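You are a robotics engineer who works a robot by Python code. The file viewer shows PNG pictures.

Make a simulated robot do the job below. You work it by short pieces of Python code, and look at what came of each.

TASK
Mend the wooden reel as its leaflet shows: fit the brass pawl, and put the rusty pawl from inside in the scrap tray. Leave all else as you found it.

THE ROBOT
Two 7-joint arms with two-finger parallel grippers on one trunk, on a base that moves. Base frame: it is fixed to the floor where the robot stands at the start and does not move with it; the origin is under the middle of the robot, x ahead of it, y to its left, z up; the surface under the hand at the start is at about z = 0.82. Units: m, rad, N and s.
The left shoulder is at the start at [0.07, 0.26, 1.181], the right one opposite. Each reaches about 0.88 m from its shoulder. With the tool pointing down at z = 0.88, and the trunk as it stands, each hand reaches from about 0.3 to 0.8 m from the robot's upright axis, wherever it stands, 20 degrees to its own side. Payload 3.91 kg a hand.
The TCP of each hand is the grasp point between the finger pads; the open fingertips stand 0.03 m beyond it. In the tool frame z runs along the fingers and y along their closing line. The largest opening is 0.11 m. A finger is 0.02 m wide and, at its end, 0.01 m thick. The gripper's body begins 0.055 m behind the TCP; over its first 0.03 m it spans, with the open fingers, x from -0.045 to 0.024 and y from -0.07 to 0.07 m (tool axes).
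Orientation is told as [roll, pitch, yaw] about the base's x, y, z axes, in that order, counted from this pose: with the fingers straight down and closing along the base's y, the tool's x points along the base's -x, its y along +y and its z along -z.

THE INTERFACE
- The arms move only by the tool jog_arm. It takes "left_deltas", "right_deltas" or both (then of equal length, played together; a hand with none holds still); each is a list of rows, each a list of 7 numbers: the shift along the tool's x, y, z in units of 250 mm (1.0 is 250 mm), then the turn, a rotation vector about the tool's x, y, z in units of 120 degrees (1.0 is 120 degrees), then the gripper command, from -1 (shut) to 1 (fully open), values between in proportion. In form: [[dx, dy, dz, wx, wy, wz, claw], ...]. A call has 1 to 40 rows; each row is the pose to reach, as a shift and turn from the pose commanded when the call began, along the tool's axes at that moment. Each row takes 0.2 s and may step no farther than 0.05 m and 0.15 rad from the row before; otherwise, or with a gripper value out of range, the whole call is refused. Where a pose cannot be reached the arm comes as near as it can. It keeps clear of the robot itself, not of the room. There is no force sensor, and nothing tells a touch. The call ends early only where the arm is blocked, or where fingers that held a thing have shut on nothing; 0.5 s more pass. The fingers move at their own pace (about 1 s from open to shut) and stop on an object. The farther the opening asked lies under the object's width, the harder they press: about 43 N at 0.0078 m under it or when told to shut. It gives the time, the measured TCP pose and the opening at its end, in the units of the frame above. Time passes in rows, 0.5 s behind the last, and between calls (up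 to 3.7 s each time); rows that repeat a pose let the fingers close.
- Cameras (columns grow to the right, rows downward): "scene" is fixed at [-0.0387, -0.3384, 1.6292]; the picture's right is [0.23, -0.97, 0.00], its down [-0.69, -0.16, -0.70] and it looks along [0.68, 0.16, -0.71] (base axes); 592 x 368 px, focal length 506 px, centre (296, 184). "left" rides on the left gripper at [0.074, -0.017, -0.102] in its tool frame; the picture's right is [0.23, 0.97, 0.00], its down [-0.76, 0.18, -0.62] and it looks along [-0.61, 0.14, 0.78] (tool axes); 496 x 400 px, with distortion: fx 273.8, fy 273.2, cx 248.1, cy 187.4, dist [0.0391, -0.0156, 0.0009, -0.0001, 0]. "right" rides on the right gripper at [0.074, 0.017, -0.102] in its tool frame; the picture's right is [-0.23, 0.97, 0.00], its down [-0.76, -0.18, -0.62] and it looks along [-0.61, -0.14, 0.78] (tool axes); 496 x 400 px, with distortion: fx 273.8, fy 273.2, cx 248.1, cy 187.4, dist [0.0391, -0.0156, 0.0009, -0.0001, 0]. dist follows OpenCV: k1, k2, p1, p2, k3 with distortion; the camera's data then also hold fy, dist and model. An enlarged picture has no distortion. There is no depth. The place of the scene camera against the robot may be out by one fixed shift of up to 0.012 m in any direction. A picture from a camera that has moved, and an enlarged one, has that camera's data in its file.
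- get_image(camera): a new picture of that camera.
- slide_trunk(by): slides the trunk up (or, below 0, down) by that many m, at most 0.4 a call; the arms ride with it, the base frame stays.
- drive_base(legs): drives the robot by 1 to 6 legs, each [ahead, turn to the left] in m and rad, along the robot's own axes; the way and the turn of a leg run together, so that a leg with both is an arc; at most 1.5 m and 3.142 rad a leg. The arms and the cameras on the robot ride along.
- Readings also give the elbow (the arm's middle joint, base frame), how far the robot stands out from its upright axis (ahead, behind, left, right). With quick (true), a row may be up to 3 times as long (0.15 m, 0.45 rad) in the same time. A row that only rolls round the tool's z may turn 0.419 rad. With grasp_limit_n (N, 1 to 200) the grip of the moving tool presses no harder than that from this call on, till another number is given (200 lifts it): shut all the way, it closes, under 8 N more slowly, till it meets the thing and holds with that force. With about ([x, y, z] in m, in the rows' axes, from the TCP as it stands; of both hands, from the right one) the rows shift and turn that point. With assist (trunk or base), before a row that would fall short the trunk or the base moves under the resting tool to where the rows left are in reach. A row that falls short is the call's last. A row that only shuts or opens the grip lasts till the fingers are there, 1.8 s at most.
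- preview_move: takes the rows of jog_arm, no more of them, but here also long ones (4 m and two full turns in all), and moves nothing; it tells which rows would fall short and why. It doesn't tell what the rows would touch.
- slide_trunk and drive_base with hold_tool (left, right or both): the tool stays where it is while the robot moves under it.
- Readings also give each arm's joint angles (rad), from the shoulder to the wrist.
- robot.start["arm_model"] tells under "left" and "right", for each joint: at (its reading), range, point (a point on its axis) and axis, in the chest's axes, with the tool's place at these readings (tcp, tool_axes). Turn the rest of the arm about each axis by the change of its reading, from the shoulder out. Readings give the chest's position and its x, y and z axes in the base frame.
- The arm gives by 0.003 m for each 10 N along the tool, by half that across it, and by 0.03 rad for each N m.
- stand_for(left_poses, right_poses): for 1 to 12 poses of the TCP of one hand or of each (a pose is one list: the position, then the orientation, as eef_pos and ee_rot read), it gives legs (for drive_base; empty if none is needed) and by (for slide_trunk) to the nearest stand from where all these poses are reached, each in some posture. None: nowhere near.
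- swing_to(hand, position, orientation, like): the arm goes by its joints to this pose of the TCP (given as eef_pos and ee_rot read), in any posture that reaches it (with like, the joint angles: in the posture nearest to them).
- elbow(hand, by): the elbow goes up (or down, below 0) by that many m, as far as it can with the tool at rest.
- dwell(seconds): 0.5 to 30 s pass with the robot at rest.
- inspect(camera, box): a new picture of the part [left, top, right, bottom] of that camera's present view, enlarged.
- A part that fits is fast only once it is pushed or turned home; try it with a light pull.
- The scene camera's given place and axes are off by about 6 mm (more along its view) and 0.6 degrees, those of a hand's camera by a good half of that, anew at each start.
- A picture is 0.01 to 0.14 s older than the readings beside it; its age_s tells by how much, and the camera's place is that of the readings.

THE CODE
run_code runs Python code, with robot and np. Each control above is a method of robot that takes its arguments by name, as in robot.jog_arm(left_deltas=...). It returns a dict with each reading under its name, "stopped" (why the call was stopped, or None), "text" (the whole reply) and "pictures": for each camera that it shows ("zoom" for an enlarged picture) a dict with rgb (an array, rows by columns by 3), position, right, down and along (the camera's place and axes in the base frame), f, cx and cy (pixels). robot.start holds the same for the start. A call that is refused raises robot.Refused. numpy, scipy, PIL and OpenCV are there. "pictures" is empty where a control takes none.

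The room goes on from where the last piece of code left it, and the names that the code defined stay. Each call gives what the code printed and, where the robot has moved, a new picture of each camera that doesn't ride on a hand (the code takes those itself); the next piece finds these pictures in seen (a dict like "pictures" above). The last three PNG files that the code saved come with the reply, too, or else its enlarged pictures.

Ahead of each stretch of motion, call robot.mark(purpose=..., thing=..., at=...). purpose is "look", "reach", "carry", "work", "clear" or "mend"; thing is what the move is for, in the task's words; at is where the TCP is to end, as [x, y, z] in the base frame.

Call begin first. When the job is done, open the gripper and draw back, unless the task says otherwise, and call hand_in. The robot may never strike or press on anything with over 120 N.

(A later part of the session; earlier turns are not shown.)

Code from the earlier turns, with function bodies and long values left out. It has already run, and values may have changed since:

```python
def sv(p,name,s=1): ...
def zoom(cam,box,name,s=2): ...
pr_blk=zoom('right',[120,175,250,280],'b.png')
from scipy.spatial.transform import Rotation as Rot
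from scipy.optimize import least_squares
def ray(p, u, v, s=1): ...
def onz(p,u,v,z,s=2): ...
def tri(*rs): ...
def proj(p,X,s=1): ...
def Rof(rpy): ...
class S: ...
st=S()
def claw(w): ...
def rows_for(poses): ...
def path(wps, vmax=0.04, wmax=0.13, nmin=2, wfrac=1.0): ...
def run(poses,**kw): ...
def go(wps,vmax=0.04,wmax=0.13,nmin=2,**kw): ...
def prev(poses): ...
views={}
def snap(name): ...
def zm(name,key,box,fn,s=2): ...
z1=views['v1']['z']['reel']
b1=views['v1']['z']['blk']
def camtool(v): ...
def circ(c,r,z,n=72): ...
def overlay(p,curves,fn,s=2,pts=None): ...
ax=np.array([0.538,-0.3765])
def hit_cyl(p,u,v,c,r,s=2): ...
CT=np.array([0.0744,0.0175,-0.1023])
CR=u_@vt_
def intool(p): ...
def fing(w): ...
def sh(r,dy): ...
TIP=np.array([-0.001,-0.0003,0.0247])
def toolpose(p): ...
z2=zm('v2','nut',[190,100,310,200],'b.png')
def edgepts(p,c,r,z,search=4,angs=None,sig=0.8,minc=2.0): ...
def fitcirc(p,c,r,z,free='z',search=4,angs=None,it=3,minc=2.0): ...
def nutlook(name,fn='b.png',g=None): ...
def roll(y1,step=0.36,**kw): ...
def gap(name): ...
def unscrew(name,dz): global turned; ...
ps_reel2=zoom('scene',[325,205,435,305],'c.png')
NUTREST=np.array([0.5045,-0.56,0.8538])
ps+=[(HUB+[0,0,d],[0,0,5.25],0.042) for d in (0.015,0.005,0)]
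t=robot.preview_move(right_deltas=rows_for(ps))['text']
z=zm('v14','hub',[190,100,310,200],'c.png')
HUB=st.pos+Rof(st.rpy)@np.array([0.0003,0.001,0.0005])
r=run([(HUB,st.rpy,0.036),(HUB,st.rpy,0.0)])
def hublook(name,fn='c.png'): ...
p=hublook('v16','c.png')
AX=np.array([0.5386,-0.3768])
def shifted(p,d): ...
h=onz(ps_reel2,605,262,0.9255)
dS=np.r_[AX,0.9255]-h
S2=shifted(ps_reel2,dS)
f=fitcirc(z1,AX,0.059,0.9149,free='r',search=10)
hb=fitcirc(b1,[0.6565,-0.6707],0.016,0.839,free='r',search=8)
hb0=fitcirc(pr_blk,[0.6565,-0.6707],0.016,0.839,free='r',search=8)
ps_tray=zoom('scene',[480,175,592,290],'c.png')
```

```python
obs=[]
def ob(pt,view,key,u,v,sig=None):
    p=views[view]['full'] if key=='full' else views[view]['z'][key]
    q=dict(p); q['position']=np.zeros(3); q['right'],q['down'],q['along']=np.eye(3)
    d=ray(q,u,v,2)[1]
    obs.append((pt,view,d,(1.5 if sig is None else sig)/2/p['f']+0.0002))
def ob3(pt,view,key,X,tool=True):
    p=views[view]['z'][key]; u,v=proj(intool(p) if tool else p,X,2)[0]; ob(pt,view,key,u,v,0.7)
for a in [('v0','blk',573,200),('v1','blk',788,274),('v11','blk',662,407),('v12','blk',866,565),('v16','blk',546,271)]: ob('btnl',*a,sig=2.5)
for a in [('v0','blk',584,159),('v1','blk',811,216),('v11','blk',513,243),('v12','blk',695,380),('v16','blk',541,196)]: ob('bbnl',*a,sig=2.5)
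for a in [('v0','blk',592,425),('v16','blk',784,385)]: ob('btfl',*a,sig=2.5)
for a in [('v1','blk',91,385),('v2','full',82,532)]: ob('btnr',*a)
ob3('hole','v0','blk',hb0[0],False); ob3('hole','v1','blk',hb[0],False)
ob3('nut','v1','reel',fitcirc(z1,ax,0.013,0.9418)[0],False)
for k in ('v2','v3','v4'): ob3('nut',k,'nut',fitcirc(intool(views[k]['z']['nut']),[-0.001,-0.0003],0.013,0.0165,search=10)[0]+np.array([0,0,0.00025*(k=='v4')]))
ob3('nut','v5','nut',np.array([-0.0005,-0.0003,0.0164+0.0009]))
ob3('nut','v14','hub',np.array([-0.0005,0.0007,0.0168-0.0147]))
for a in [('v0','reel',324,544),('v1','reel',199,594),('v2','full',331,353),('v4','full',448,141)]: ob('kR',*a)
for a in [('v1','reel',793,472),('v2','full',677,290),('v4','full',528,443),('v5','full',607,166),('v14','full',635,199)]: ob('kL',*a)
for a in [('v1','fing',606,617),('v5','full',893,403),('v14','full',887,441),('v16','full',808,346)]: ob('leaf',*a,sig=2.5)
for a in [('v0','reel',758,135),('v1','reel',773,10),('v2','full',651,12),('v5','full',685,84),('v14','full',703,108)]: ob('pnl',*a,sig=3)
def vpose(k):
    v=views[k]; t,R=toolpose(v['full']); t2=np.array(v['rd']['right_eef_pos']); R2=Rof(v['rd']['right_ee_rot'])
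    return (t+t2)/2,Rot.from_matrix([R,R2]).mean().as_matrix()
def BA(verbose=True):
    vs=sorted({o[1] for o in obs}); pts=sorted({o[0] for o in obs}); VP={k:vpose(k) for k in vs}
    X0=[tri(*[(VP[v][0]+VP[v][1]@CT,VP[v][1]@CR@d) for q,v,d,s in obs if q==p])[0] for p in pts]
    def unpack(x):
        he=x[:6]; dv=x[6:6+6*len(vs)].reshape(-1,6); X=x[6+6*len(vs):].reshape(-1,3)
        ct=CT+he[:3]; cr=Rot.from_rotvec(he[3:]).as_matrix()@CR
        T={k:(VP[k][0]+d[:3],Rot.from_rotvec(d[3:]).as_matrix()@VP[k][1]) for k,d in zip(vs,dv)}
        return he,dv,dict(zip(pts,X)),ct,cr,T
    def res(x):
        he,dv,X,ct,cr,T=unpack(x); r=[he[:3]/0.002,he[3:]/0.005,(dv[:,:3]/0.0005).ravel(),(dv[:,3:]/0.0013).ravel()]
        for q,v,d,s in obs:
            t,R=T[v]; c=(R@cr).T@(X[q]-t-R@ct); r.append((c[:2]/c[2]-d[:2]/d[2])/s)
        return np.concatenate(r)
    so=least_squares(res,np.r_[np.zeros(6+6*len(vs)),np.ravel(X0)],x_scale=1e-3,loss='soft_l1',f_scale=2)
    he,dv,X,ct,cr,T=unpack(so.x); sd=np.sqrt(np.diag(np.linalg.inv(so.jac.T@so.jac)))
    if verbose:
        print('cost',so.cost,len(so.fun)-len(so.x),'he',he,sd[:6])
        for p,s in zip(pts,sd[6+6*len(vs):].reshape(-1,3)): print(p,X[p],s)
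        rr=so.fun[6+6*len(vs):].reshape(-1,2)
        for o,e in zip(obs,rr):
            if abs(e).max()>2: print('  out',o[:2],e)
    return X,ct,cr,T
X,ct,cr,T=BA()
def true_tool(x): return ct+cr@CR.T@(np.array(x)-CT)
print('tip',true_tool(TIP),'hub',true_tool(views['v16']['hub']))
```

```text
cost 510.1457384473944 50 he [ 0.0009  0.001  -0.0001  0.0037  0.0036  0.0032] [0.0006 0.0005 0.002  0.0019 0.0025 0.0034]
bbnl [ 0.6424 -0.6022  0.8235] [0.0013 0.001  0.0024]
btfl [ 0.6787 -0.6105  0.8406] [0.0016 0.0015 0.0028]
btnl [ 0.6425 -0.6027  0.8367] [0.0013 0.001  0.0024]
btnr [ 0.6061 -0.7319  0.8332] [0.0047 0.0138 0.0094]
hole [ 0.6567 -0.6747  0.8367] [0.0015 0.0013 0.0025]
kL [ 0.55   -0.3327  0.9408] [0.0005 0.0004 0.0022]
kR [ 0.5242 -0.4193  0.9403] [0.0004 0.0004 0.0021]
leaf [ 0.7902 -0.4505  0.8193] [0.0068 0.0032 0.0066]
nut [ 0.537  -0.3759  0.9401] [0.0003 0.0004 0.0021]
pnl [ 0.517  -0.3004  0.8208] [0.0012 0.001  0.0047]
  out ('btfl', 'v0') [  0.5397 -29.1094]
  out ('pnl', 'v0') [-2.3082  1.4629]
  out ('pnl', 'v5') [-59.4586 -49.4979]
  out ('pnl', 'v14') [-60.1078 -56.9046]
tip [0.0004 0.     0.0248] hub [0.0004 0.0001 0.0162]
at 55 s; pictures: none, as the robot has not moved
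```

```python
obs=[(('pfl',)+o[1:] if o[0]=='pnl' and o[1] in('v5','v14') else o) for o in obs if o[0]!='btfl']
X,ct,cr,T=BA()
print('tip',true_tool(TIP),'hub',true_tool(views['v16']['hub']))
def cal(name,key):
    p=views[name]['full'] if key=='full' else views[name]['z'][key]
    t,R=T[name] if name in T else vpose(name); q=dict(p); q['position']=t+R@ct; q['right'],q['down'],q['along']=(R@cr).T; return q
B0=cal('v0','blk')
print('tray near bottom',onz(B0,226,484,0.8235),onz(B0,830,506,0.8235))
for z in (0.845,0.85,0.855): print(z,onz(B0,197,556,z),onz(B0,829,580,z))
hs=onz(ps_tray,822,471,X['hole'][2]); dS2=X['hole']-hs; print(dS2); S3=shifted(ps_tray,dS2)
print(onz(S3,952,366,0.8235),onz(S3,977,325,0.85),onz(S3,1036,102,0.85))
for k in T: print(k,T[k][0]-views[k]['pos'],Rot.from_matrix(T[k][1]@Rof(views[k]['rpy']).T).as_rotvec())
H=X['hole']
for y in (5.0,4.8):
    ps=path([([0.60,-0.53,1.03],[0,0,(y+5.25)/2],0),([H[0],H[1]+0.005,0.97],[0,0,y],0),([H[0],H[1],0.89],[0,0,y],0)],vmax=0.035); prev(ps)
```

```text
cost 11.144645887165002 46 he [ 0.0009  0.0008 -0.      0.0026  0.0032  0.0027] [0.0006 0.0005 0.002  0.0018 0.0024 0.0033]
bbnl [ 0.6422 -0.6017  0.8238] [0.0013 0.001  0.0024]
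btnl [ 0.6424 -0.6022  0.8369] [0.0013 0.001  0.0024]
btnr [ 0.6067 -0.7328  0.8324] [0.0048 0.0138 0.0094]
hole [ 0.6569 -0.6744  0.8368] [0.0015 0.0013 0.0025]
kL [ 0.5499 -0.3328  0.9411] [0.0005 0.0004 0.0022]
kR [ 0.5242 -0.4193  0.9406] [0.0004 0.0004 0.0021]
leaf [ 0.7881 -0.4494  0.8214] [0.0067 0.0031 0.0065]
nut [ 0.537  -0.3759  0.9402] [0.0003 0.0003 0.0021]
pfl [ 0.5903 -0.3252  0.8472] [0.0139 0.0042 0.0378]
pnl [ 0.515  -0.3006  0.8254] [0.0009 0.0009 0.0036]
tip [0.0004 0.     0.0249] hub [0.0003 0.     0.0162]
tray near bottom [ 0.7217 -0.7242  0.8235] [ 0.7633 -0.581   0.8235]
0.845 [ 0.7225 -0.7254  0.845 ] [ 0.7652 -0.5805  0.845 ]
0.85 [ 0.7171 -0.7212  0.85  ] [ 0.7592 -0.5785  0.85  ]
0.855 [ 0.7117 -0.7169  0.855 ] [ 0.7531 -0.5765  0.855 ]
[ 0.003  -0.0191  0.    ]
[ 0.7218 -0.724   0.8235] [ 0.716  -0.7215  0.85  ] [ 0.8223 -0.7528  0.85  ]
v0 [-0.0001  0.0002  0.0001] [ 0.0014 -0.0011 -0.0004]
v1 [-0.0011  0.0013 -0.0006] [ 0.0059  0.0013 -0.0005]
v11 [ 0.0004 -0.0003 -0.0014] [ 0.0003 -0.003  -0.0025]
v12 [-0.0016 -0.0005  0.0032] [-0.0015 -0.0034 -0.003 ]
v14 [-0.001  -0.0008  0.0006] [-0.0014  0.0004 -0.001 ]
v16 [-0.0005  0.0007 -0.0001] [-0.0012  0.0015 -0.0006]
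v2 [-0.0005  0.0008  0.0008] [ 0.006  -0.0015 -0.0001]
v3 [-0.0004  0.0007  0.0017] [ 0.0076 -0.      0.0008]
v4 [-0.0005  0.002   0.0017] [ 0.0065 -0.0001  0.0067]
v5 [-0.0004 -0.0004  0.0015] [-0.0025 -0.0058  0.006 ]
right hand would fall short: row 7, 8, 9, 10, 11, 12, 13, 14, 15 (row 7: joint 2, 7 at its end (1 is at the shoulder); short by 0.032 m and 0.017 rad; no clear posture reaches the last pose from here; it does with the base 0.1 m ahead and 0.0 to the left and the trunk moved by -0.15; it does with the tool turned by [-0.244, -0.454, 0.0] rad about the base axes; with assist the robot looks for a place from which the rows are in reach)
right hand would fall short: row 8, 9, 10, 11, 12, 13, 14, 15 (row 8: joint 2, 7 at its end (1 is at the shoulder); short by 0.039 m and 0.052 rad; no clear posture reaches the last pose from here; it does with the base 0.1 m ahead and 0.0 to the left and the trunk moved by -0.15; it does with the tool turned by [-0.332, -0.401, 0.0] rad about the base axes; with assist the robot looks for a place from which the rows are in reach)
at 55 s; pictures: scene
```

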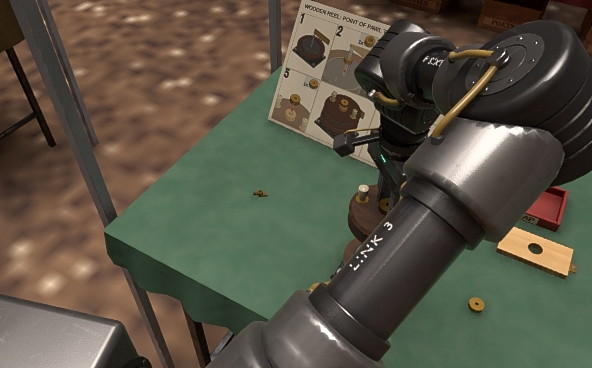

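```python
S0=shifted(robot.start['pictures']['scene'],np.array([0.004,-0.018,0]))
print('table corner',onz(S0,210,457,0.8235),'edge',onz(S0,600,675,0.8235),'far left',onz(S0,560,135,0.8235))
V16=cal('v16','full'); print('edge',onz(V16,100,0,0.8235),onz(V16,0,500,0.8235))
print('pole',[onz(S0,222,430,z) for z in (0.82,0.85,0.88)],[onz(S0,55,0,z) for z in (1.25,1.3,1.35)])
print('leg',onz(S0,425,720,0.0),onz(S0,425,720,0.3),'other stall',onz(S0,193,290,0),onz(S0,104,290,0))
pl=robot.get_image(camera='left')['pictures']['left']
print('left cam: pole foot',onz(pl,372,52,0),'table corner',onz(pl,106,145,0.8235),'other pole',onz(pl,778,297,0),onz(pl,822,328,0),'leg',onz(pl,288,5,0))
poses=[[0.657,-0.674,0.89,0,0,-1.4],[0.657,-0.674,0.97,0,0,-1.4],[0.537,-0.376,0.94,0,0,-1.03],[0.537,-0.376,1.035,0,0,-1.03],[0.513,-0.369,0.89,0,0,-0.9],[0.505,-0.56,0.853,0,0,-1.38],[0.685,-0.107,0.852,0,0,-2.0]]
r=robot.stand_for(right_poses=poses); print(r['text'])
r=robot.stand_for(right_poses=poses+[[0.78,-0.635,0.865,0,0,-1.4]]); print(r['text'])
zoom('scene',[0,200,270,368],'a.png'); sv(pl,'b.png',2)
print(st.last['text'])
```

```text
table corner [0.5204 0.178  0.8235] edge [ 0.3766 -0.2665  0.8235] far left [ 1.1836 -0.0216  0.8235]
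edge [ 0.3429 -0.3816  0.8235] [ 0.214  -0.8072  0.8235]
pole [array([0.5593, 0.1859, 0.82  ]), array([0.5373, 0.1658, 0.85  ]), array([0.5153, 0.1457, 0.88  ])] [array([0.6376, 0.2535, 1.25  ]), array([0.5489, 0.1731, 1.3   ]), array([0.4603, 0.0927, 1.35  ])]
leg [0.6497 0.0937 0.    ] [0.5237 0.0109 0.3   ] other stall [1.5586 1.0211 0.    ] [1.5087 1.2328 0.    ]
left cam: pole foot [0.5859 0.2001 0.    ] table corner [0.5208 0.1753 0.8235] other pole [0.8873 1.2169 0.    ] [0.9448 1.3739 0.    ] leg [0.5483 0.0499 0.    ]
legs: [[0.0, -0.464], [0.1677, 0.0], [0.0, 0.464]]
by: 0.0
legs: [[0.0, -0.785], [0.2121, 0.0], [0.0, 0.785]]
by: -0.1
time: 54.9
left_eef_pos: [0.4392, 0.4033, 1.0762]
left_ee_rot: [0.002, 0.0, 0.0]
left_width: 0.11
left_joint angles: [-0.496, 2.384, 0.468, 2.056, -1.051, 0.517, 2.59]
left_elbow: [0.2309, 0.5088, 1.4179]
right_eef_pos: [0.5367, -0.3752, 1.0359]
right_ee_rot: [-0.003, 0.0, -1.035]
right_width: 0.0286
right_joint angles: [-0.803, 2.541, 0.576, 1.721, -0.997, 0.534, -2.716]
right_elbow: [0.3184, -0.46, 1.3864]
right joints allow a turn about the tool's z of: [5.76, -0.175]
trunk travel left (down, up): [-0.691, 0.249]
robot x, y, heading: [-0.0018, 0.0005, 0.003]
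stands out: [0.598, 0.284, 0.593, 0.543]
chest position: [-0.0012, -0.0006, 1.18]
chest axes: [[1.0, 0.0, -0.0003], [0.0, 1.0, -0.0001], [0.0003, 0.0001, 1.0]]
at 55 s; pictures: scene, a.png, b.png
```

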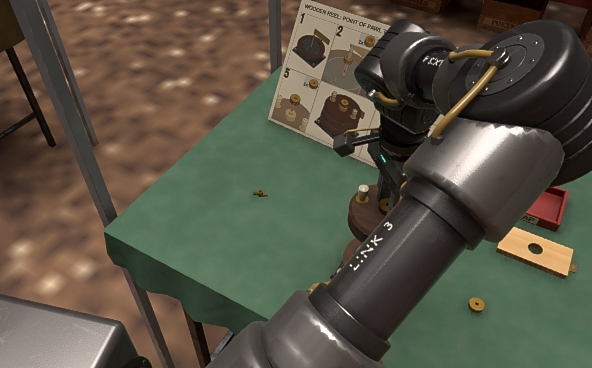

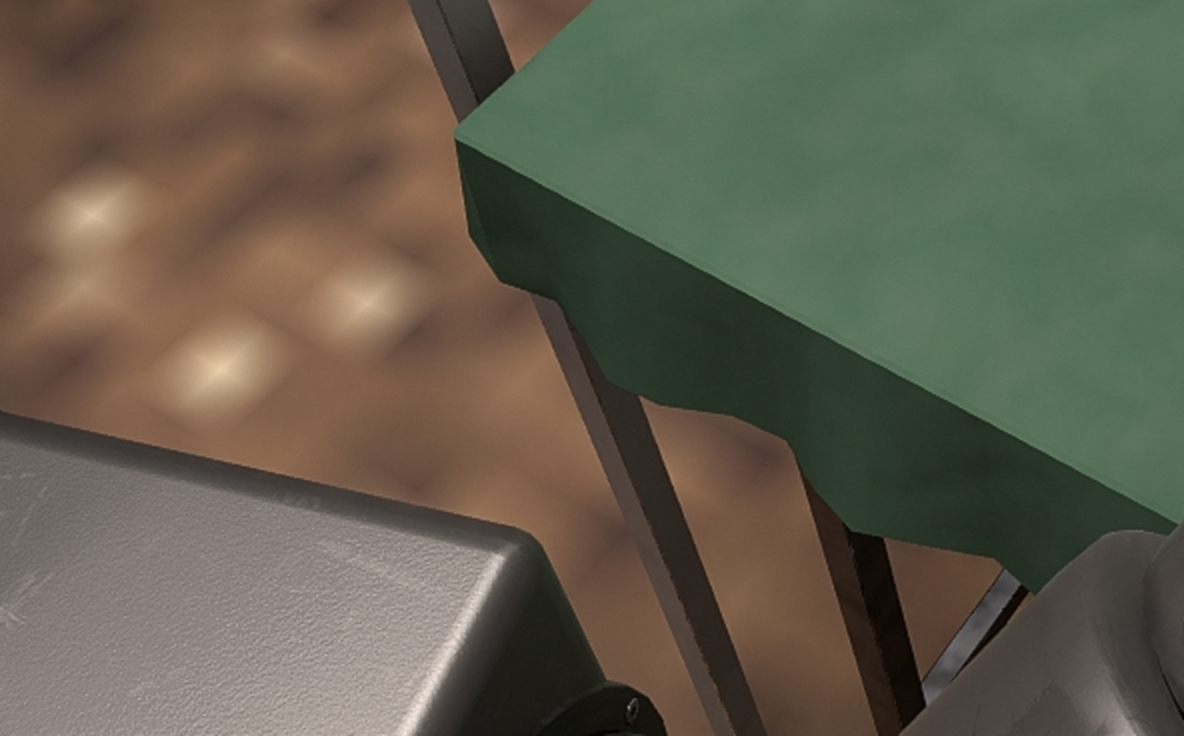

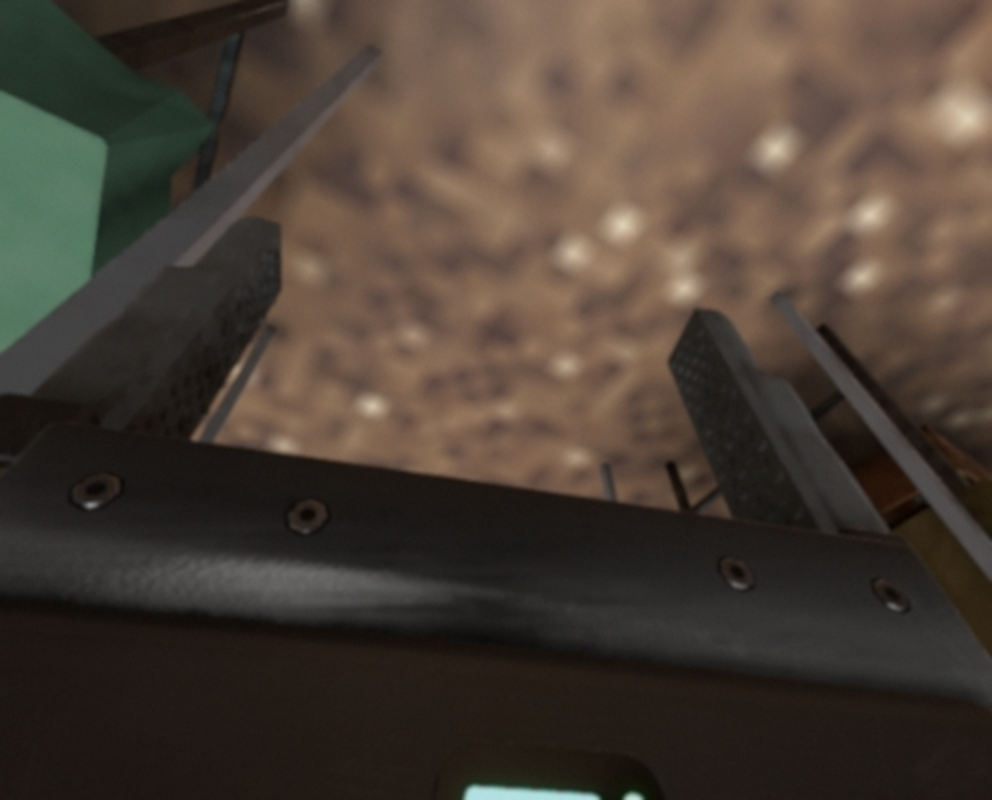

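```python
AM=robot.start['arm_model']['right']; q0=np.array(AM['at']); RG=np.array(AM['range']); PT=np.array(AM['point']); AXS=np.array(AM['axis']); AXS/=np.linalg.norm(AXS,axis=1)[:,None]
KS=[np.array([[0,-a[2],a[1]],[a[2],0,-a[0]],[-a[1],a[0],0]]) for a in AXS]
def fk(q,elb=False):
    R=np.eye(3);t=np.zeros(3)
    for i in range(7):
        if i==3: e=R@PT[3]+t
        d=q[i]-q0[i]; Ri=np.eye(3)+np.sin(d)*KS[i]+(1-np.cos(d))*KS[i]@KS[i]
        t=t+R@(PT[i]-Ri@PT[i]);R=R@Ri
    out=(R@np.array(AM['tcp'])+t,R@np.array(AM['tool_axes']).T)
    return out+(e,) if elb else out
qn=np.array(st.last['right_joint angles']); print(fk(qn)[0]+st.last['chest position'])
def ik(p,rpy,base,qi=None):
    bx,by,h,cz=base; Rb=Rot.from_euler('z',h).as_matrix(); pl_=Rb.T@(np.array(p)-[bx,by,cz]); Rl=Rb.T@Rof(rpy); qi=qn if qi is None else qi
    def res(q):
        t,R=fk(q); return np.r_[(t-pl_)*100,Rot.from_matrix(R@Rl.T).as_rotvec()*20,(q-qi)*0.05]
    lo=RG[:,0]+0.02;hi=RG[:,1]-0.02; lo[6]=-9;hi[6]=9
    so=least_squares(res,np.clip(qi,lo+1e-3,hi-1e-3),bounds=(lo,hi)); return so.x,np.linalg.norm(so.fun[:3])*10,np.linalg.norm(so.fun[3:6])/20
tg={'blk':([0.657,-0.674,0.89],[0,0,-1.4]),'blkhi':([0.657,-0.674,0.97],[0,0,-1.4]),'hub':([0.537,-0.376,0.94],[0,0,-1.03]),'hubhi':([0.537,-0.376,1.035],[0,0,-1.03]),'pin':([0.513,-0.369,0.895],[0,0,-0.9]),'nut':([0.505,-0.56,0.853],[0,0,-1.38]),'brass':([0.685,-0.107,0.852],[0,0,-2.0]),'tray':([0.78,-0.63,0.865],[0,0,-1.4])}
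for base in [(0,0,0,1.18),(0.1,0,0,1.03),(0.13,0,0,1.08),(0.15,0,0,1.18),(0.15,0,0,1.08),(0.19,0,0,1.18),(0.19,0,0,1.08)]:
    print(base)
    for k,(p_,r_) in tg.items():
        q,e,er=ik(p_,r_,base); print('  ',k,q.round(2),round(e,1),round(er,3))
V4=cal('v4','full')
for z in (0.15,0.25,0.35): print(z,[onz(V4,u,v,z).round(3) for u,v in[(930,238),(960,236),(991,226)]])
```

```text
[ 0.5355 -0.3764  1.0345]
(0, 0, 0, 1.18)
   blk [-1.13  2.49 -0.09  1.03 -0.15  0.67 -2.51] 62.7 0.221
   blkhi [-1.13  2.54 -0.18  0.83 -0.08  0.94 -2.43] 37.0 0.156
   hub [-1.    2.52  0.57  1.73 -0.88  0.36 -2.68] 0.0 0.0
   hubhi [-0.8   2.54  0.58  1.72 -0.99  0.53 -2.72] 0.0 0.0
   pin [-1.07  2.5   0.56  1.82 -0.82  0.23 -2.76] 0.0 0.0
   nut [-1.13  2.25  0.4   1.45 -0.78  0.36 -2.79] 0.0 0.0
   brass [-1.13  2.55  0.75  1.81 -0.46  0.1  -1.5 ] 163.6 0.502
   tray [-1.13  2.55  0.03  1.07 -0.16  0.49 -2.43] 134.0 0.388
(0.1, 0, 0, 1.03)
   blk [-1.    2.48 -0.05  0.82 -0.71  1.11 -2.99] 0.0 0.0
   blkhi [-0.92  2.55 -0.18  0.73 -0.71  1.3  -3.03] 2.4 0.022
   hub [-0.51  2.4   0.58  2.08 -1.1   0.54 -2.59] 0.0 0.0
   hubhi [-0.35  2.49  0.59  1.93 -1.23  0.79 -2.74] 0.0 0.0
   pin [-0.56  2.36  0.56  2.22 -1.04  0.41 -2.62] 0.0 0.0
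   nut [-0.43  2.08  0.19  1.85 -1.17  0.36 -2.82] 0.0 0.0
   brass [-1.13  2.55  1.16  1.88 -0.93  0.22 -1.36] 70.6 0.382
   tray [-1.13  2.55 -0.02  0.73 -0.22  1.07 -2.52] 27.9 0.173
(0.13, 0, 0, 1.08)
   blk [-0.98  2.36  0.11  0.99 -0.84  0.87 -3.07] 0.0 0.0
   blkhi [-0.85  2.46 -0.06  0.95 -0.83  1.05 -3.09] 0.0 0.0
   hub [-0.56  2.33  0.55  2.23 -1.05  0.39 -2.5 ] 0.0 0.0
   hubhi [-0.36  2.39  0.59  2.13 -1.17  0.66 -2.59] 0.0 0.0
   pin [-0.64  2.3   0.53  2.34 -0.99  0.23 -2.55] 0.0 0.0
   nut [-0.4   1.99  0.09  1.95 -1.12  0.23 -2.8 ] 0.0 0.0
   brass [-1.13  2.55  1.04  1.97 -0.82  0.15 -1.32] 74.5 0.364
   tray [-1.13  2.55 -0.04  0.88 -0.26  0.94 -2.54] 22.8 0.115
(0.15, 0, 0, 1.18)
   blk [-1.13  2.26  0.21  1.07 -0.72  0.68 -3.  ] 0.0 0.0
   blkhi [-0.95  2.29  0.16  1.08 -0.88  0.75 -3.09] 0.0 0.0
   hub [-0.8   2.29  0.5   2.31 -0.94  0.08 -2.46] 0.0 0.0
   hubhi [-0.53  2.3   0.53  2.31 -1.05  0.36 -2.46] 0.0 0.0
   pin [-0.94  2.29  0.49  2.36 -0.89 -0.08 -2.56] 0.0 0.0
   nut [-0.7   1.87  0.17  1.93 -0.97  0.03 -2.83] 0.0 0.0
   brass [-1.13  2.55  0.77  2.05 -0.55  0.02 -1.35] 110.7 0.388
   tray [-1.13  2.5  -0.07  1.15 -0.17  0.61 -2.48] 49.1 0.165
(0.15, 0, 0, 1.08)
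   blk [-0.91  2.31  0.13  1.08 -0.9   0.79 -3.1 ] 0.0 0.0
   blkhi [-0.78  2.42 -0.02  1.03 -0.92  0.97 -3.14] 0.0 0.0
   hub [-0.52  2.3   0.54  2.31 -1.05  0.38 -2.46] 0.0 0.0
   hubhi [-0.31  2.36  0.58  2.2  -1.17  0.66 -2.55] 0.0 0.0
   pin [-0.61  2.28  0.51  2.41 -1.    0.21 -2.52] 0.0 0.0
   nut [-0.29  2.02 -0.08  2.01 -1.03  0.23 -2.78] 0.0 0.0
   brass [-1.13  2.55  1.05  2.02 -0.84  0.15 -1.28] 69.8 0.347
   tray [-1.13  2.55 -0.06  0.88 -0.27  0.97 -2.55] 13.7 0.072
(0.19, 0, 0, 1.18)
   blk [-1.01  2.15  0.24  1.23 -0.82  0.54 -3.06] 0.0 0.0
   blkhi [-0.8   2.19  0.15  1.25 -0.96  0.62 -3.12] 0.0 0.0
   hub [-0.75  2.24  0.47  2.44 -0.96  0.02 -2.4 ] 0.0 0.0
   hubhi [-0.44  2.25  0.5   2.45 -1.06  0.34 -2.39] 0.0 0.0
   pin [-0.92  2.24  0.46  2.49 -0.91 -0.17 -2.5 ] 0.0 0.0
   nut [-0.48  1.96 -0.23  2.05 -0.77  0.01 -2.8 ] 0.0 0.0
   brass [-1.13  2.55  0.78  2.13 -0.57 -0.   -1.3 ] 101.9 0.366
   tray [-1.13  2.48 -0.08  1.18 -0.2   0.63 -2.52] 29.4 0.103
(0.19, 0, 0, 1.08)
   blk [-0.76  2.21  0.13  1.25 -0.99  0.65 -3.14] 0.0 0.0
   blkhi [-0.64  2.32  0.01  1.19 -1.05  0.82 -3.2 ] 0.0 0.0
   hub [-0.43  2.25  0.51  2.45 -1.06  0.36 -2.39] 0.0 0.0
   hubhi [-0.21  2.31  0.57  2.34 -1.18  0.67 -2.48] 0.0 0.0
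   pin [-0.44  2.55  0.05  2.49 -0.56  0.17 -2.56] 6.3 0.03
   nut [-0.16  2.14 -0.38  2.13 -0.82  0.21 -2.76] 0.0 0.0
   brass [-1.13  2.55  1.08  2.11 -0.87  0.14 -1.2 ] 62.1 0.316
   tray [-1.13  2.51  0.07  0.89 -0.59  0.97 -2.8 ] 0.0 0.0
0.15 [array([0.046, 0.288, 0.15 ]), array([0.001, 0.309, 0.15 ]), array([-0.045,  0.314,  0.15 ])]
0.25 [array([0.096, 0.208, 0.25 ]), array([0.056, 0.226, 0.25 ]), array([0.015, 0.23 , 0.25 ])]
0.35 [array([0.146, 0.127, 0.35 ]), array([0.111, 0.143, 0.35 ]), array([0.075, 0.147, 0.35 ])]
at 55 s; pictures: none, as the robot has not moved
```

```python
def ikm(p,rpy,base,mg=0.08):
    bx,by,h,cz=base; Rb=Rot.from_euler('z',h).as_matrix(); pl_=Rb.T@(np.array(p)-[bx,by,cz]); Rl=Rb.T@Rof(rpy)
    def res(q):
        t,R=fk(q); return np.r_[(t-pl_)*100,Rot.from_matrix(R@Rl.T).as_rotvec()*20,(q-qn)*0.05]
    lo=RG[:,0]+mg;hi=RG[:,1]-mg; lo[6]=-9;hi[6]=9; lo[3]=0.45
    so=least_squares(res,np.clip(qn,lo+1e-3,hi-1e-3),bounds=(lo,hi),max_nfev=40,xtol=1e-4,ftol=1e-4); return so.x,np.linalg.norm(so.fun[:6])*10
import time; t0=time.time()
for bx in (0.10,0.14,0.18):
  for h in (0.35,0.5,0.7):
    for cz in (1.18,1.08):
        base=(bx,0,h,cz); print(base,{k:round(float(ikm(*v,base)[1])) for k,v in tg.items()})
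print(time.time()-t0)
```

```text
(0.1, 0, 0.35, 1.18) {'blk': 0, 'blkhi': 0, 'hub': 0, 'hubhi': 0, 'pin': 0, 'nut': 0, 'brass': 48, 'tray': 31}
(0.1, 0, 0.35, 1.08) {'blk': 0, 'blkhi': 0, 'hub': 0, 'hubhi': 0, 'pin': 5, 'nut': 0, 'brass': 8, 'tray': 0}
(0.1, 0, 0.5, 1.18) {'blk': 0, 'blkhi': 0, 'hub': 0, 'hubhi': 0, 'pin': 2, 'nut': 0, 'brass': 2, 'tray': 10}
(0.1, 0, 0.5, 1.08) {'blk': 0, 'blkhi': 0, 'hub': 0, 'hubhi': 0, 'pin': 13, 'nut': 0, 'brass': 0, 'tray': 0}
(0.1, 0, 0.7, 1.18) {'blk': 0, 'blkhi': 0, 'hub': 0, 'hubhi': 0, 'pin': 0, 'nut': 0, 'brass': 0, 'tray': 0}
(0.1, 0, 0.7, 1.08) {'blk': 0, 'blkhi': 0, 'hub': 0, 'hubhi': 23, 'pin': 14, 'nut': 0, 'brass': 0, 'tray': 0}
(0.14, 0, 0.35, 1.18) {'blk': 0, 'blkhi': 0, 'hub': 8, 'hubhi': 10, 'pin': 17, 'nut': 0, 'brass': 42, 'tray': 9}
(0.14, 0, 0.35, 1.08) {'blk': 0, 'blkhi': 0, 'hub': 10, 'hubhi': 0, 'pin': 29, 'nut': 0, 'brass': 1, 'tray': 0}
(0.14, 0, 0.5, 1.18) {'blk': 0, 'blkhi': 0, 'hub': 15, 'hubhi': 18, 'pin': 23, 'nut': 0, 'brass': 0, 'tray': 0}
(0.14, 0, 0.5, 1.08) {'blk': 0, 'blkhi': 0, 'hub': 17, 'hubhi': 0, 'pin': 36, 'nut': 0, 'brass': 0, 'tray': 0}
(0.14, 0, 0.7, 1.18) {'blk': 0, 'blkhi': 0, 'hub': 12, 'hubhi': 18, 'pin': 18, 'nut': 0, 'brass': 0, 'tray': 0}
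(0.14, 0, 0.7, 1.08) {'blk': 0, 'blkhi': 0, 'hub': 17, 'hubhi': 48, 'pin': 34, 'nut': 0, 'brass': 0, 'tray': 0}
(0.18, 0, 0.35, 1.18) {'blk': 0, 'blkhi': 0, 'hub': 32, 'hubhi': 34, 'pin': 39, 'nut': 0, 'brass': 40, 'tray': 0}
(0.18, 0, 0.35, 1.08) {'blk': 0, 'blkhi': 0, 'hub': 33, 'hubhi': 11, 'pin': 53, 'nut': 0, 'brass': 0, 'tray': 0}
(0.18, 0, 0.5, 1.18) {'blk': 0, 'blkhi': 0, 'hub': 36, 'hubhi': 39, 'pin': 42, 'nut': 0, 'brass': 2, 'tray': 0}
(0.18, 0, 0.5, 1.08) {'blk': 0, 'blkhi': 0, 'hub': 39, 'hubhi': 17, 'pin': 56, 'nut': 0, 'brass': 0, 'tray': 0}
(0.18, 0, 0.7, 1.18) {'blk': 0, 'blkhi': 0, 'hub': 28, 'hubhi': 42, 'pin': 32, 'nut': 0, 'brass': 0, 'tray': 0}
(0.18, 0, 0.7, 1.08) {'blk': 0, 'blkhi': 0, 'hub': 43, 'hubhi': 74, 'pin': 55, 'nut': 0, 'brass': 10, 'tray': 0}
4.134619474411011
at 55 s; pictures: none, as the robot has not moved
```

```python
tg['tray']=([0.78,-0.622,0.868],[0,0,-1.4])
for base in [(0.05,0,0.65,1.13),(0.07,0,0.6,1.13),(0.07,0,0.65,1.18),(0.085,0,0.62,1.18),(0.094,0.031,0.65,1.18),(0.094,0.031,0.65,1.13)]:
    print(base)
    for k,(p_,r_) in tg.items():
        q,e=ikm(p_,r_,base); print('  ',k,q.round(2),round(e,1))
```

```text
(0.05, 0, 0.65, 1.13)
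   blk [ 0.16  1.85 -1.38  0.81 -0.62  0.96 -3.14] 0.0
   blkhi [ 0.05  1.94 -1.26  0.73 -0.83  1.09 -3.31] 0.0
   hub [ 0.28  2.4  -1.1   2.29 -0.6   0.24 -2.78] 0.0
   hubhi [ 0.53  2.49 -0.85  2.24 -0.99  0.52 -2.82] 0.0
   pin [ 0.36  2.29 -1.19  2.36 -0.64  0.06 -2.9 ] 0.0
   nut [ 0.23  2.2  -1.74  1.83 -0.1   0.35 -2.82] 0.0
   brass [-0.94  2.15  0.52  1.93 -1.    0.14 -1.26] 0.0
   tray [-1.07  1.79 -0.5   0.46  0.03  1.19 -2.44] 7.2
(0.07, 0, 0.6, 1.13)
   blk [ 0.12  1.9  -1.27  0.93 -0.67  0.87 -3.15] 0.0
   blkhi [ 0.06  1.99 -1.17  0.88 -0.86  0.99 -3.3 ] 0.0
   hub [ 0.37  2.35 -1.    2.35 -0.75  0.21 -2.74] 0.0
   hubhi [ 0.5   2.49 -0.79  2.3  -0.97  0.51 -2.77] 0.0
   pin [ 0.27  2.29 -1.11  2.41 -0.6   0.02 -2.87] 0.1
   nut [ 0.17  2.21 -1.67  1.89 -0.1   0.31 -2.82] 0.0
   brass [-0.97  2.22  0.55  1.98 -0.97  0.13 -1.2 ] 0.0
   tray [-1.07  1.86 -0.39  0.53 -0.24  1.16 -2.66] 0.0
(0.07, 0, 0.65, 1.18)
   blk [ 0.22  1.84 -1.61  0.94 -0.3   0.87 -2.9 ] 0.0
   blkhi [ 0.24  1.96 -1.45  0.93 -0.62  0.94 -3.14] 0.0
   hub [ 0.35  2.28 -1.21  2.33 -0.61  0.07 -2.79] 0.1
   hubhi [ 0.49  2.47 -1.02  2.34 -0.83  0.35 -2.79] 0.0
   pin [ 0.16  2.21 -1.3   2.37 -0.38 -0.11 -2.94] 0.1
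   nut [ 0.16  2.08 -1.84  1.82  0.08  0.25 -2.79] 0.0
   brass [-1.05  2.17  0.47  1.97 -0.87  0.03 -1.21] 0.0
   tray [-1.07  1.77 -0.47  0.6  -0.03  1.04 -2.51] 7.9
(0.085, 0, 0.62, 1.18)
   blk [ 0.16  1.87 -1.53  1.02 -0.29  0.83 -2.9 ] 0.0
   blkhi [ 0.23  1.99 -1.4   1.02 -0.63  0.89 -3.14] 0.0
   hub [ 0.34  2.27 -1.17  2.37 -0.63  0.04 -2.78] 0.0
   hubhi [ 0.47  2.48 -0.99  2.38 -0.81  0.34 -2.76] 0.0
   pin [ 0.09  2.21 -1.25  2.41 -0.35 -0.15 -2.94] 0.0
   nut [-0.    2.07 -1.77  1.86  0.18  0.22 -2.77] 0.0
   brass [-1.06  2.22  0.49  2.   -0.85  0.02 -1.17] 0.0
   tray [-1.07  1.8  -0.46  0.64 -0.05  1.03 -2.53] 1.8
(0.094, 0.031, 0.65, 1.18)
   blk [ 0.43  1.82 -1.85  0.84 -0.28  0.93 -2.96] 0.0
   blkhi [ 0.33  1.93 -1.62  0.85 -0.56  1.01 -3.17] 0.0
   hub [ 0.25  2.36 -1.38  2.32 -0.38  0.07 -2.92] 0.0
   hubhi [ 0.67  2.49 -1.11  2.32 -0.97  0.36 -2.91] 0.0
   pin [-0.05  2.26 -1.46  2.36 -0.03 -0.1  -3.09] 0.0
   nut [ 0.12  2.04 -1.98  1.75  0.25  0.29 -2.8 ] 0.0
   brass [-0.99  2.06  0.45  2.07 -0.92 -0.03 -1.24] 0.0
   tray [-1.07  1.7  -0.49  0.53 -0.    1.07 -2.55] 7.7
(0.094, 0.031, 0.65, 1.13)
   blk [ 0.38  1.89 -1.69  0.85 -0.49  0.97 -3.11] 0.0
   blkhi [ 0.25  1.99 -1.53  0.81 -0.66  1.09 -3.25] 0.0
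   hub [ 0.45  2.46 -1.28  2.33 -0.64  0.22 -2.91] 0.0
   hubhi [ 0.8   2.49 -0.91  2.28 -1.25  0.51 -2.95] 0.0
   pin [ 0.36  2.38 -1.42  2.39 -0.46  0.03 -3.06] 0.0
   nut [ 0.49  2.25 -1.91  1.8  -0.24  0.36 -2.98] 0.0
   brass [-0.81  2.06  0.41  2.12 -1.02  0.06 -1.21] 0.0
   tray [-0.92  1.73 -0.58  0.45 -0.19  1.21 -2.71] 0.0
at 55 s; pictures: none, as the robot has not moved
```

```python
robot.mark(purpose='carry',thing='spool',at=[0.657,-0.674,0.895])
r=robot.drive_base(legs=[[0.088,0.58]],hold_tool='right'); st.last=r; print(r['text'])
p=hublook('v17','c.png'); sv(p,'b.png',2); zm('v17','blk',[225,210,305,270],'a.png')
print(vpose('v16')[0],vpose('v17')[0])
```

```text
time: 62.0
left_eef_pos: [0.226, 0.6035, 1.0762]
left_ee_rot: [-0.005, -0.004, 0.587]
left_width: 0.11
left_joint angles: [-0.494, 2.381, 0.466, 2.058, -1.045, 0.515, 2.592]
left_elbow: [-0.0103, 0.5794, 1.42]
right_eef_pos: [0.5382, -0.3742, 1.0346]
right_ee_rot: [0.002, 0.003, -1.03]
right_width: 0.0286
right_joint angles: [0.867, 2.232, -0.887, 2.316, -1.346, 0.36, -2.826]
right_elbow: [0.3334, -0.4975, 1.3347]
trunk travel left (down, up): [-0.692, 0.248]
robot x, y, heading: [0.0792, 0.0247, 0.586]
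stands out: [0.492, 0.284, 0.593, 0.649]
chest position: [0.0821, 0.0251, 1.182]
chest axes: [[0.8331, 0.5531, -0.0001], [-0.5531, 0.8331, 0.0004], [0.0003, -0.0003, 1.0]]
hub in tool (array([-0.001 , -0.0003,  0.0159]), 0.015, 0.03823431003252553, 81)
[ 0.5379 -0.3758  1.0355] [ 0.5388 -0.3742  1.0347]
at 62 s; pictures: scene, c.png, b.png, a.png
```

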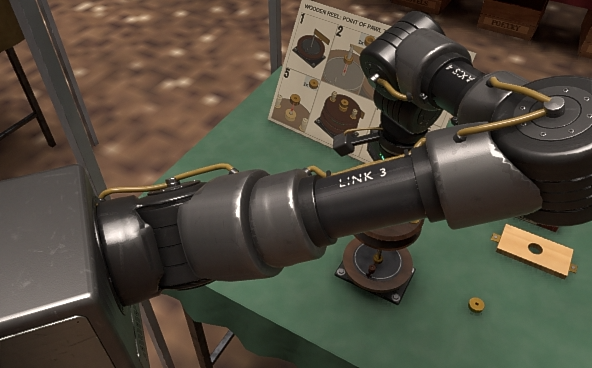

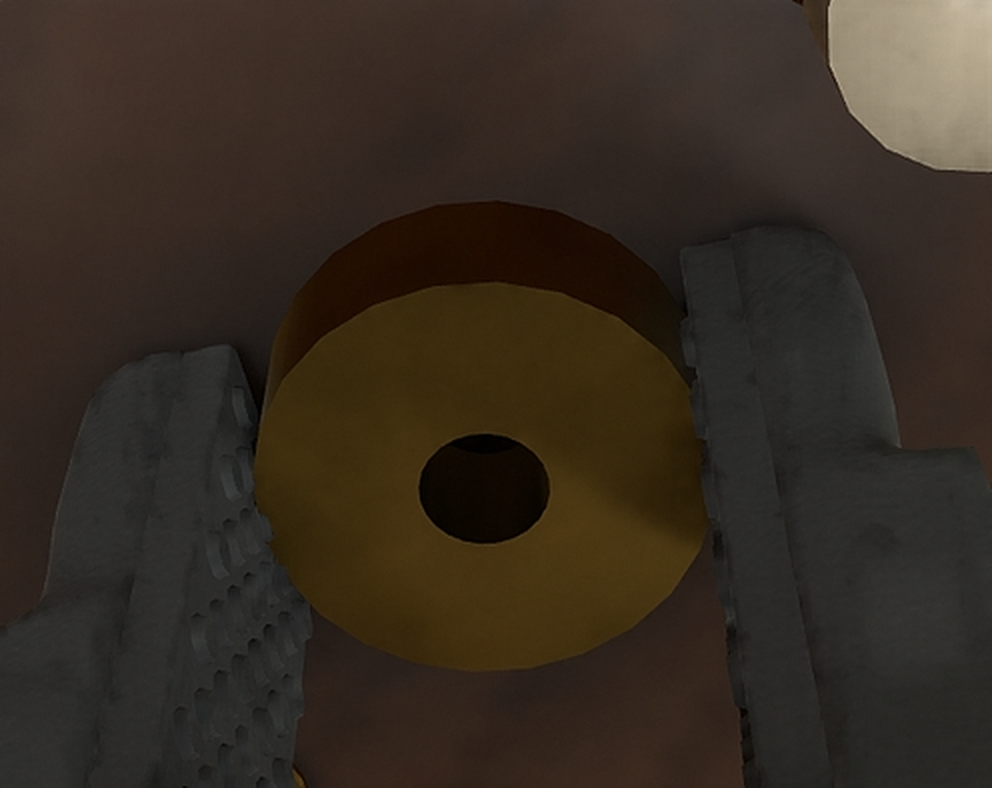

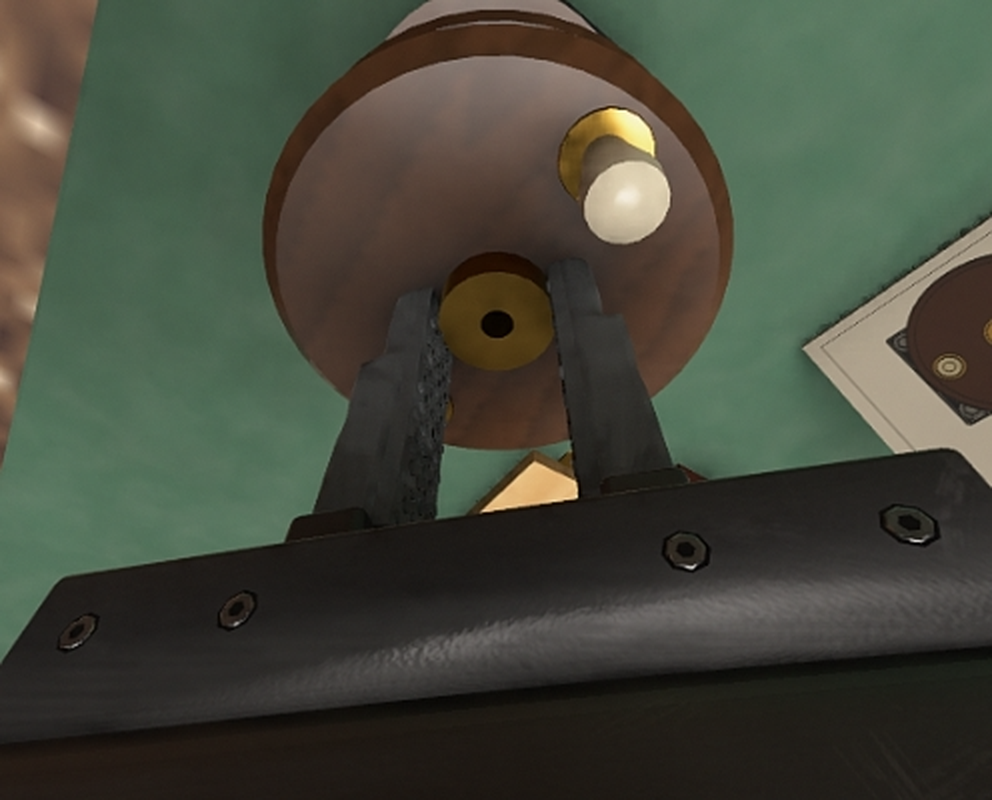

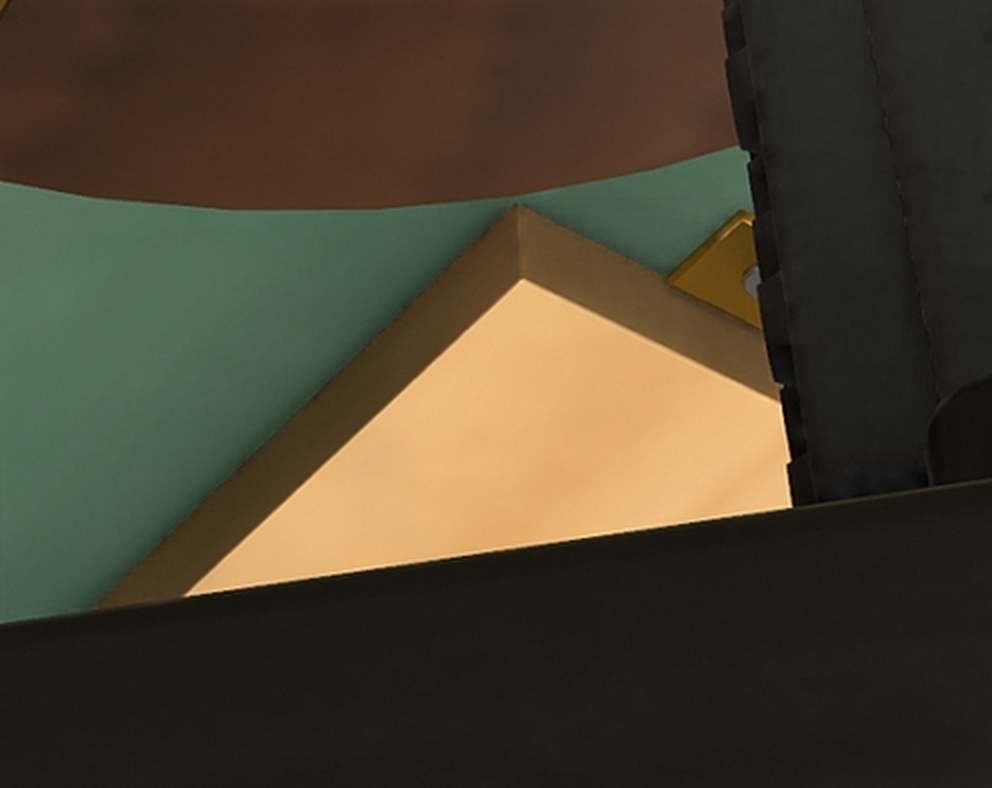

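```python
ps_in=zoom('scene',[330,232,430,300],'a.png')
ps_b=zoom('scene',[485,215,585,285],'b.png')
ob('btnl','v17','blk',523,279,2.5); ob('bbnl','v17','blk',518,204,2.5); ob('leaf','v17','full',803,348,2.5)
X,ct,cr,T=BA(); H=X['hole']
for y in (5.0,4.8):
    ps=path([([0.60,-0.53,1.03],[0,0,(y+5.25)/2],0),([H[0]-0.002,H[1]+0.005,0.97],[0,0,y],0),([H[0],H[1],0.89],[0,0,y],0)],vmax=0.035); prev(ps)
```

```text
cost 12.466453928513165 52 he [ 0.0011  0.0008 -0.      0.0024  0.0017  0.0026] [0.0006 0.0005 0.002  0.0018 0.0022 0.0033]
bbnl [ 0.6425 -0.6019  0.8237] [0.0012 0.0009 0.0024]
btnl [ 0.6427 -0.6023  0.8369] [0.0012 0.0009 0.0023]
btnr [ 0.6064 -0.7314  0.8335] [0.0047 0.0136 0.0093]
hole [ 0.6571 -0.6745  0.8369] [0.0015 0.0013 0.0025]
kL [ 0.5499 -0.3327  0.9412] [0.0005 0.0004 0.0022]
kR [ 0.5242 -0.4192  0.9406] [0.0004 0.0004 0.0021]
leaf [ 0.7865 -0.4487  0.8233] [0.0055 0.0027 0.0056]
nut [ 0.537  -0.3759  0.9403] [0.0003 0.0003 0.0021]
pfl [ 0.5903 -0.3252  0.8475] [0.0139 0.0042 0.0377]
pnl [ 0.5151 -0.3006  0.8256] [0.0009 0.0009 0.0036]
every row is in reach
every row is in reach
at 62 s; pictures: scene, a.png, b.png
```

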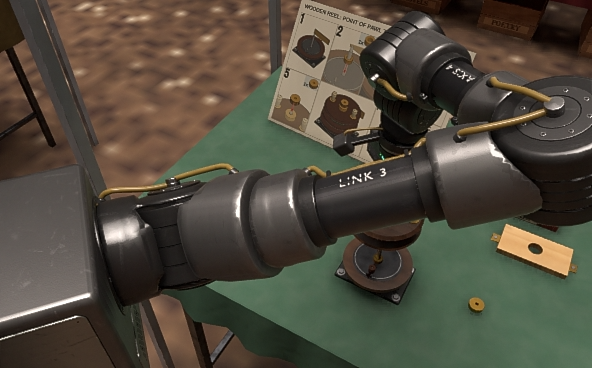

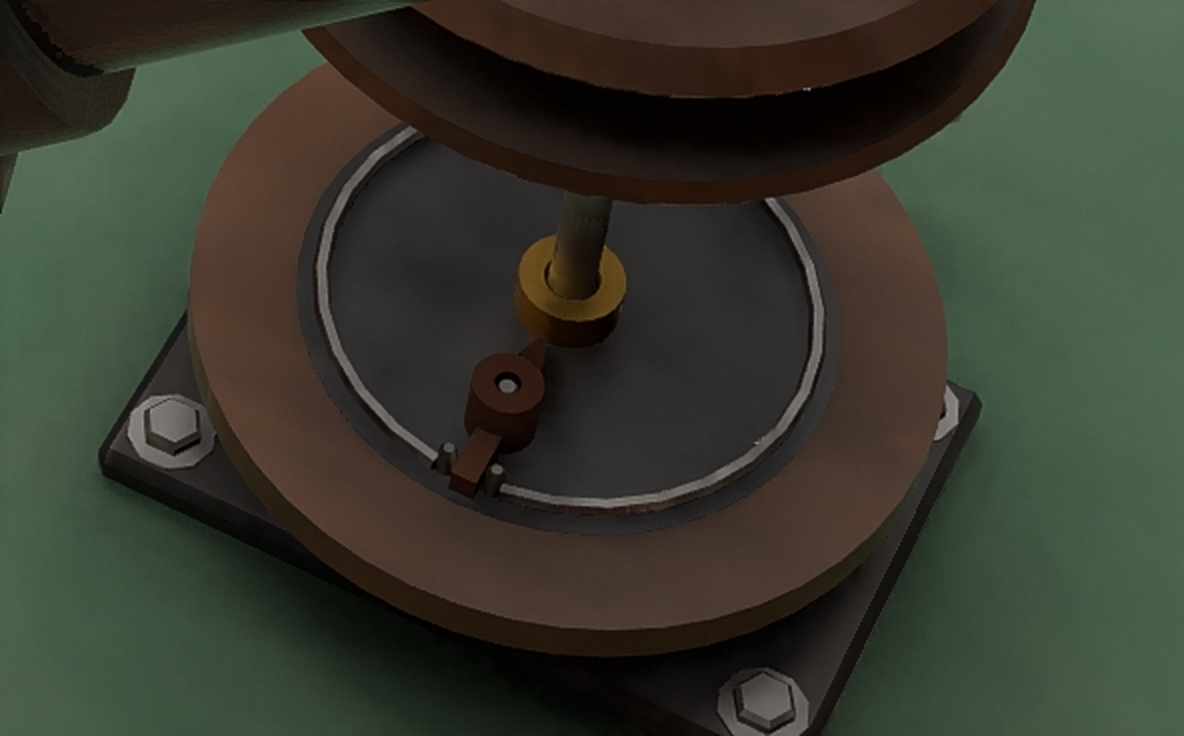

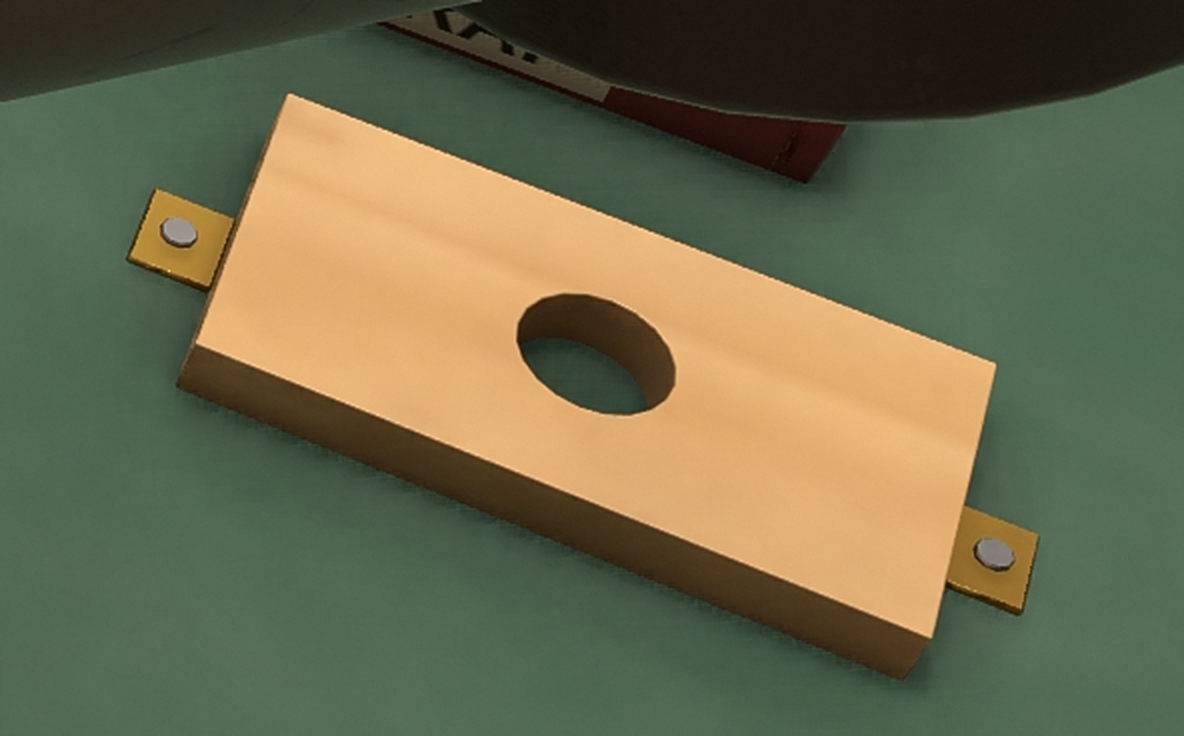

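```python
y=4.9
ps=path([([0.60,-0.53,1.025],[0,0,(y+5.25)/2],0),([H[0]-0.003,H[1]+0.006,0.965],[0,0,y],0),([H[0],H[1]-0.001,0.915],[0,0,y],0)],vmax=0.033)
robot.mark(purpose='carry',thing='spool',at=[0.657,-0.6745,0.894])
run(ps)
p=hublook('v18','c.png'); sv(p,'b.png',2); print(vpose('v18')[0])
ps_b2=zoom('scene',[475,185,592,285],'a.png')
```

```text
rows 14 t 65.2 stopped None 
 cmd [ 0.6571 -0.6755  0.915 ] [0.  0.  4.9] meas [0.6584, -0.6742, 0.9132] [0.002, 0.006, -1.377] w 0.0286 
 q [-0.099, 1.857, -1.438, 0.908, -0.042, 0.953, -2.745] chest [0.0822, 0.0253, 1.1816]
hub in tool (array([-0.001 , -0.0003,  0.0161]), 0.015, 0.04137863459347142, 75)
[ 0.6585 -0.6742  0.9127]
at 65 s; pictures: scene, c.png, b.png, a.png
```

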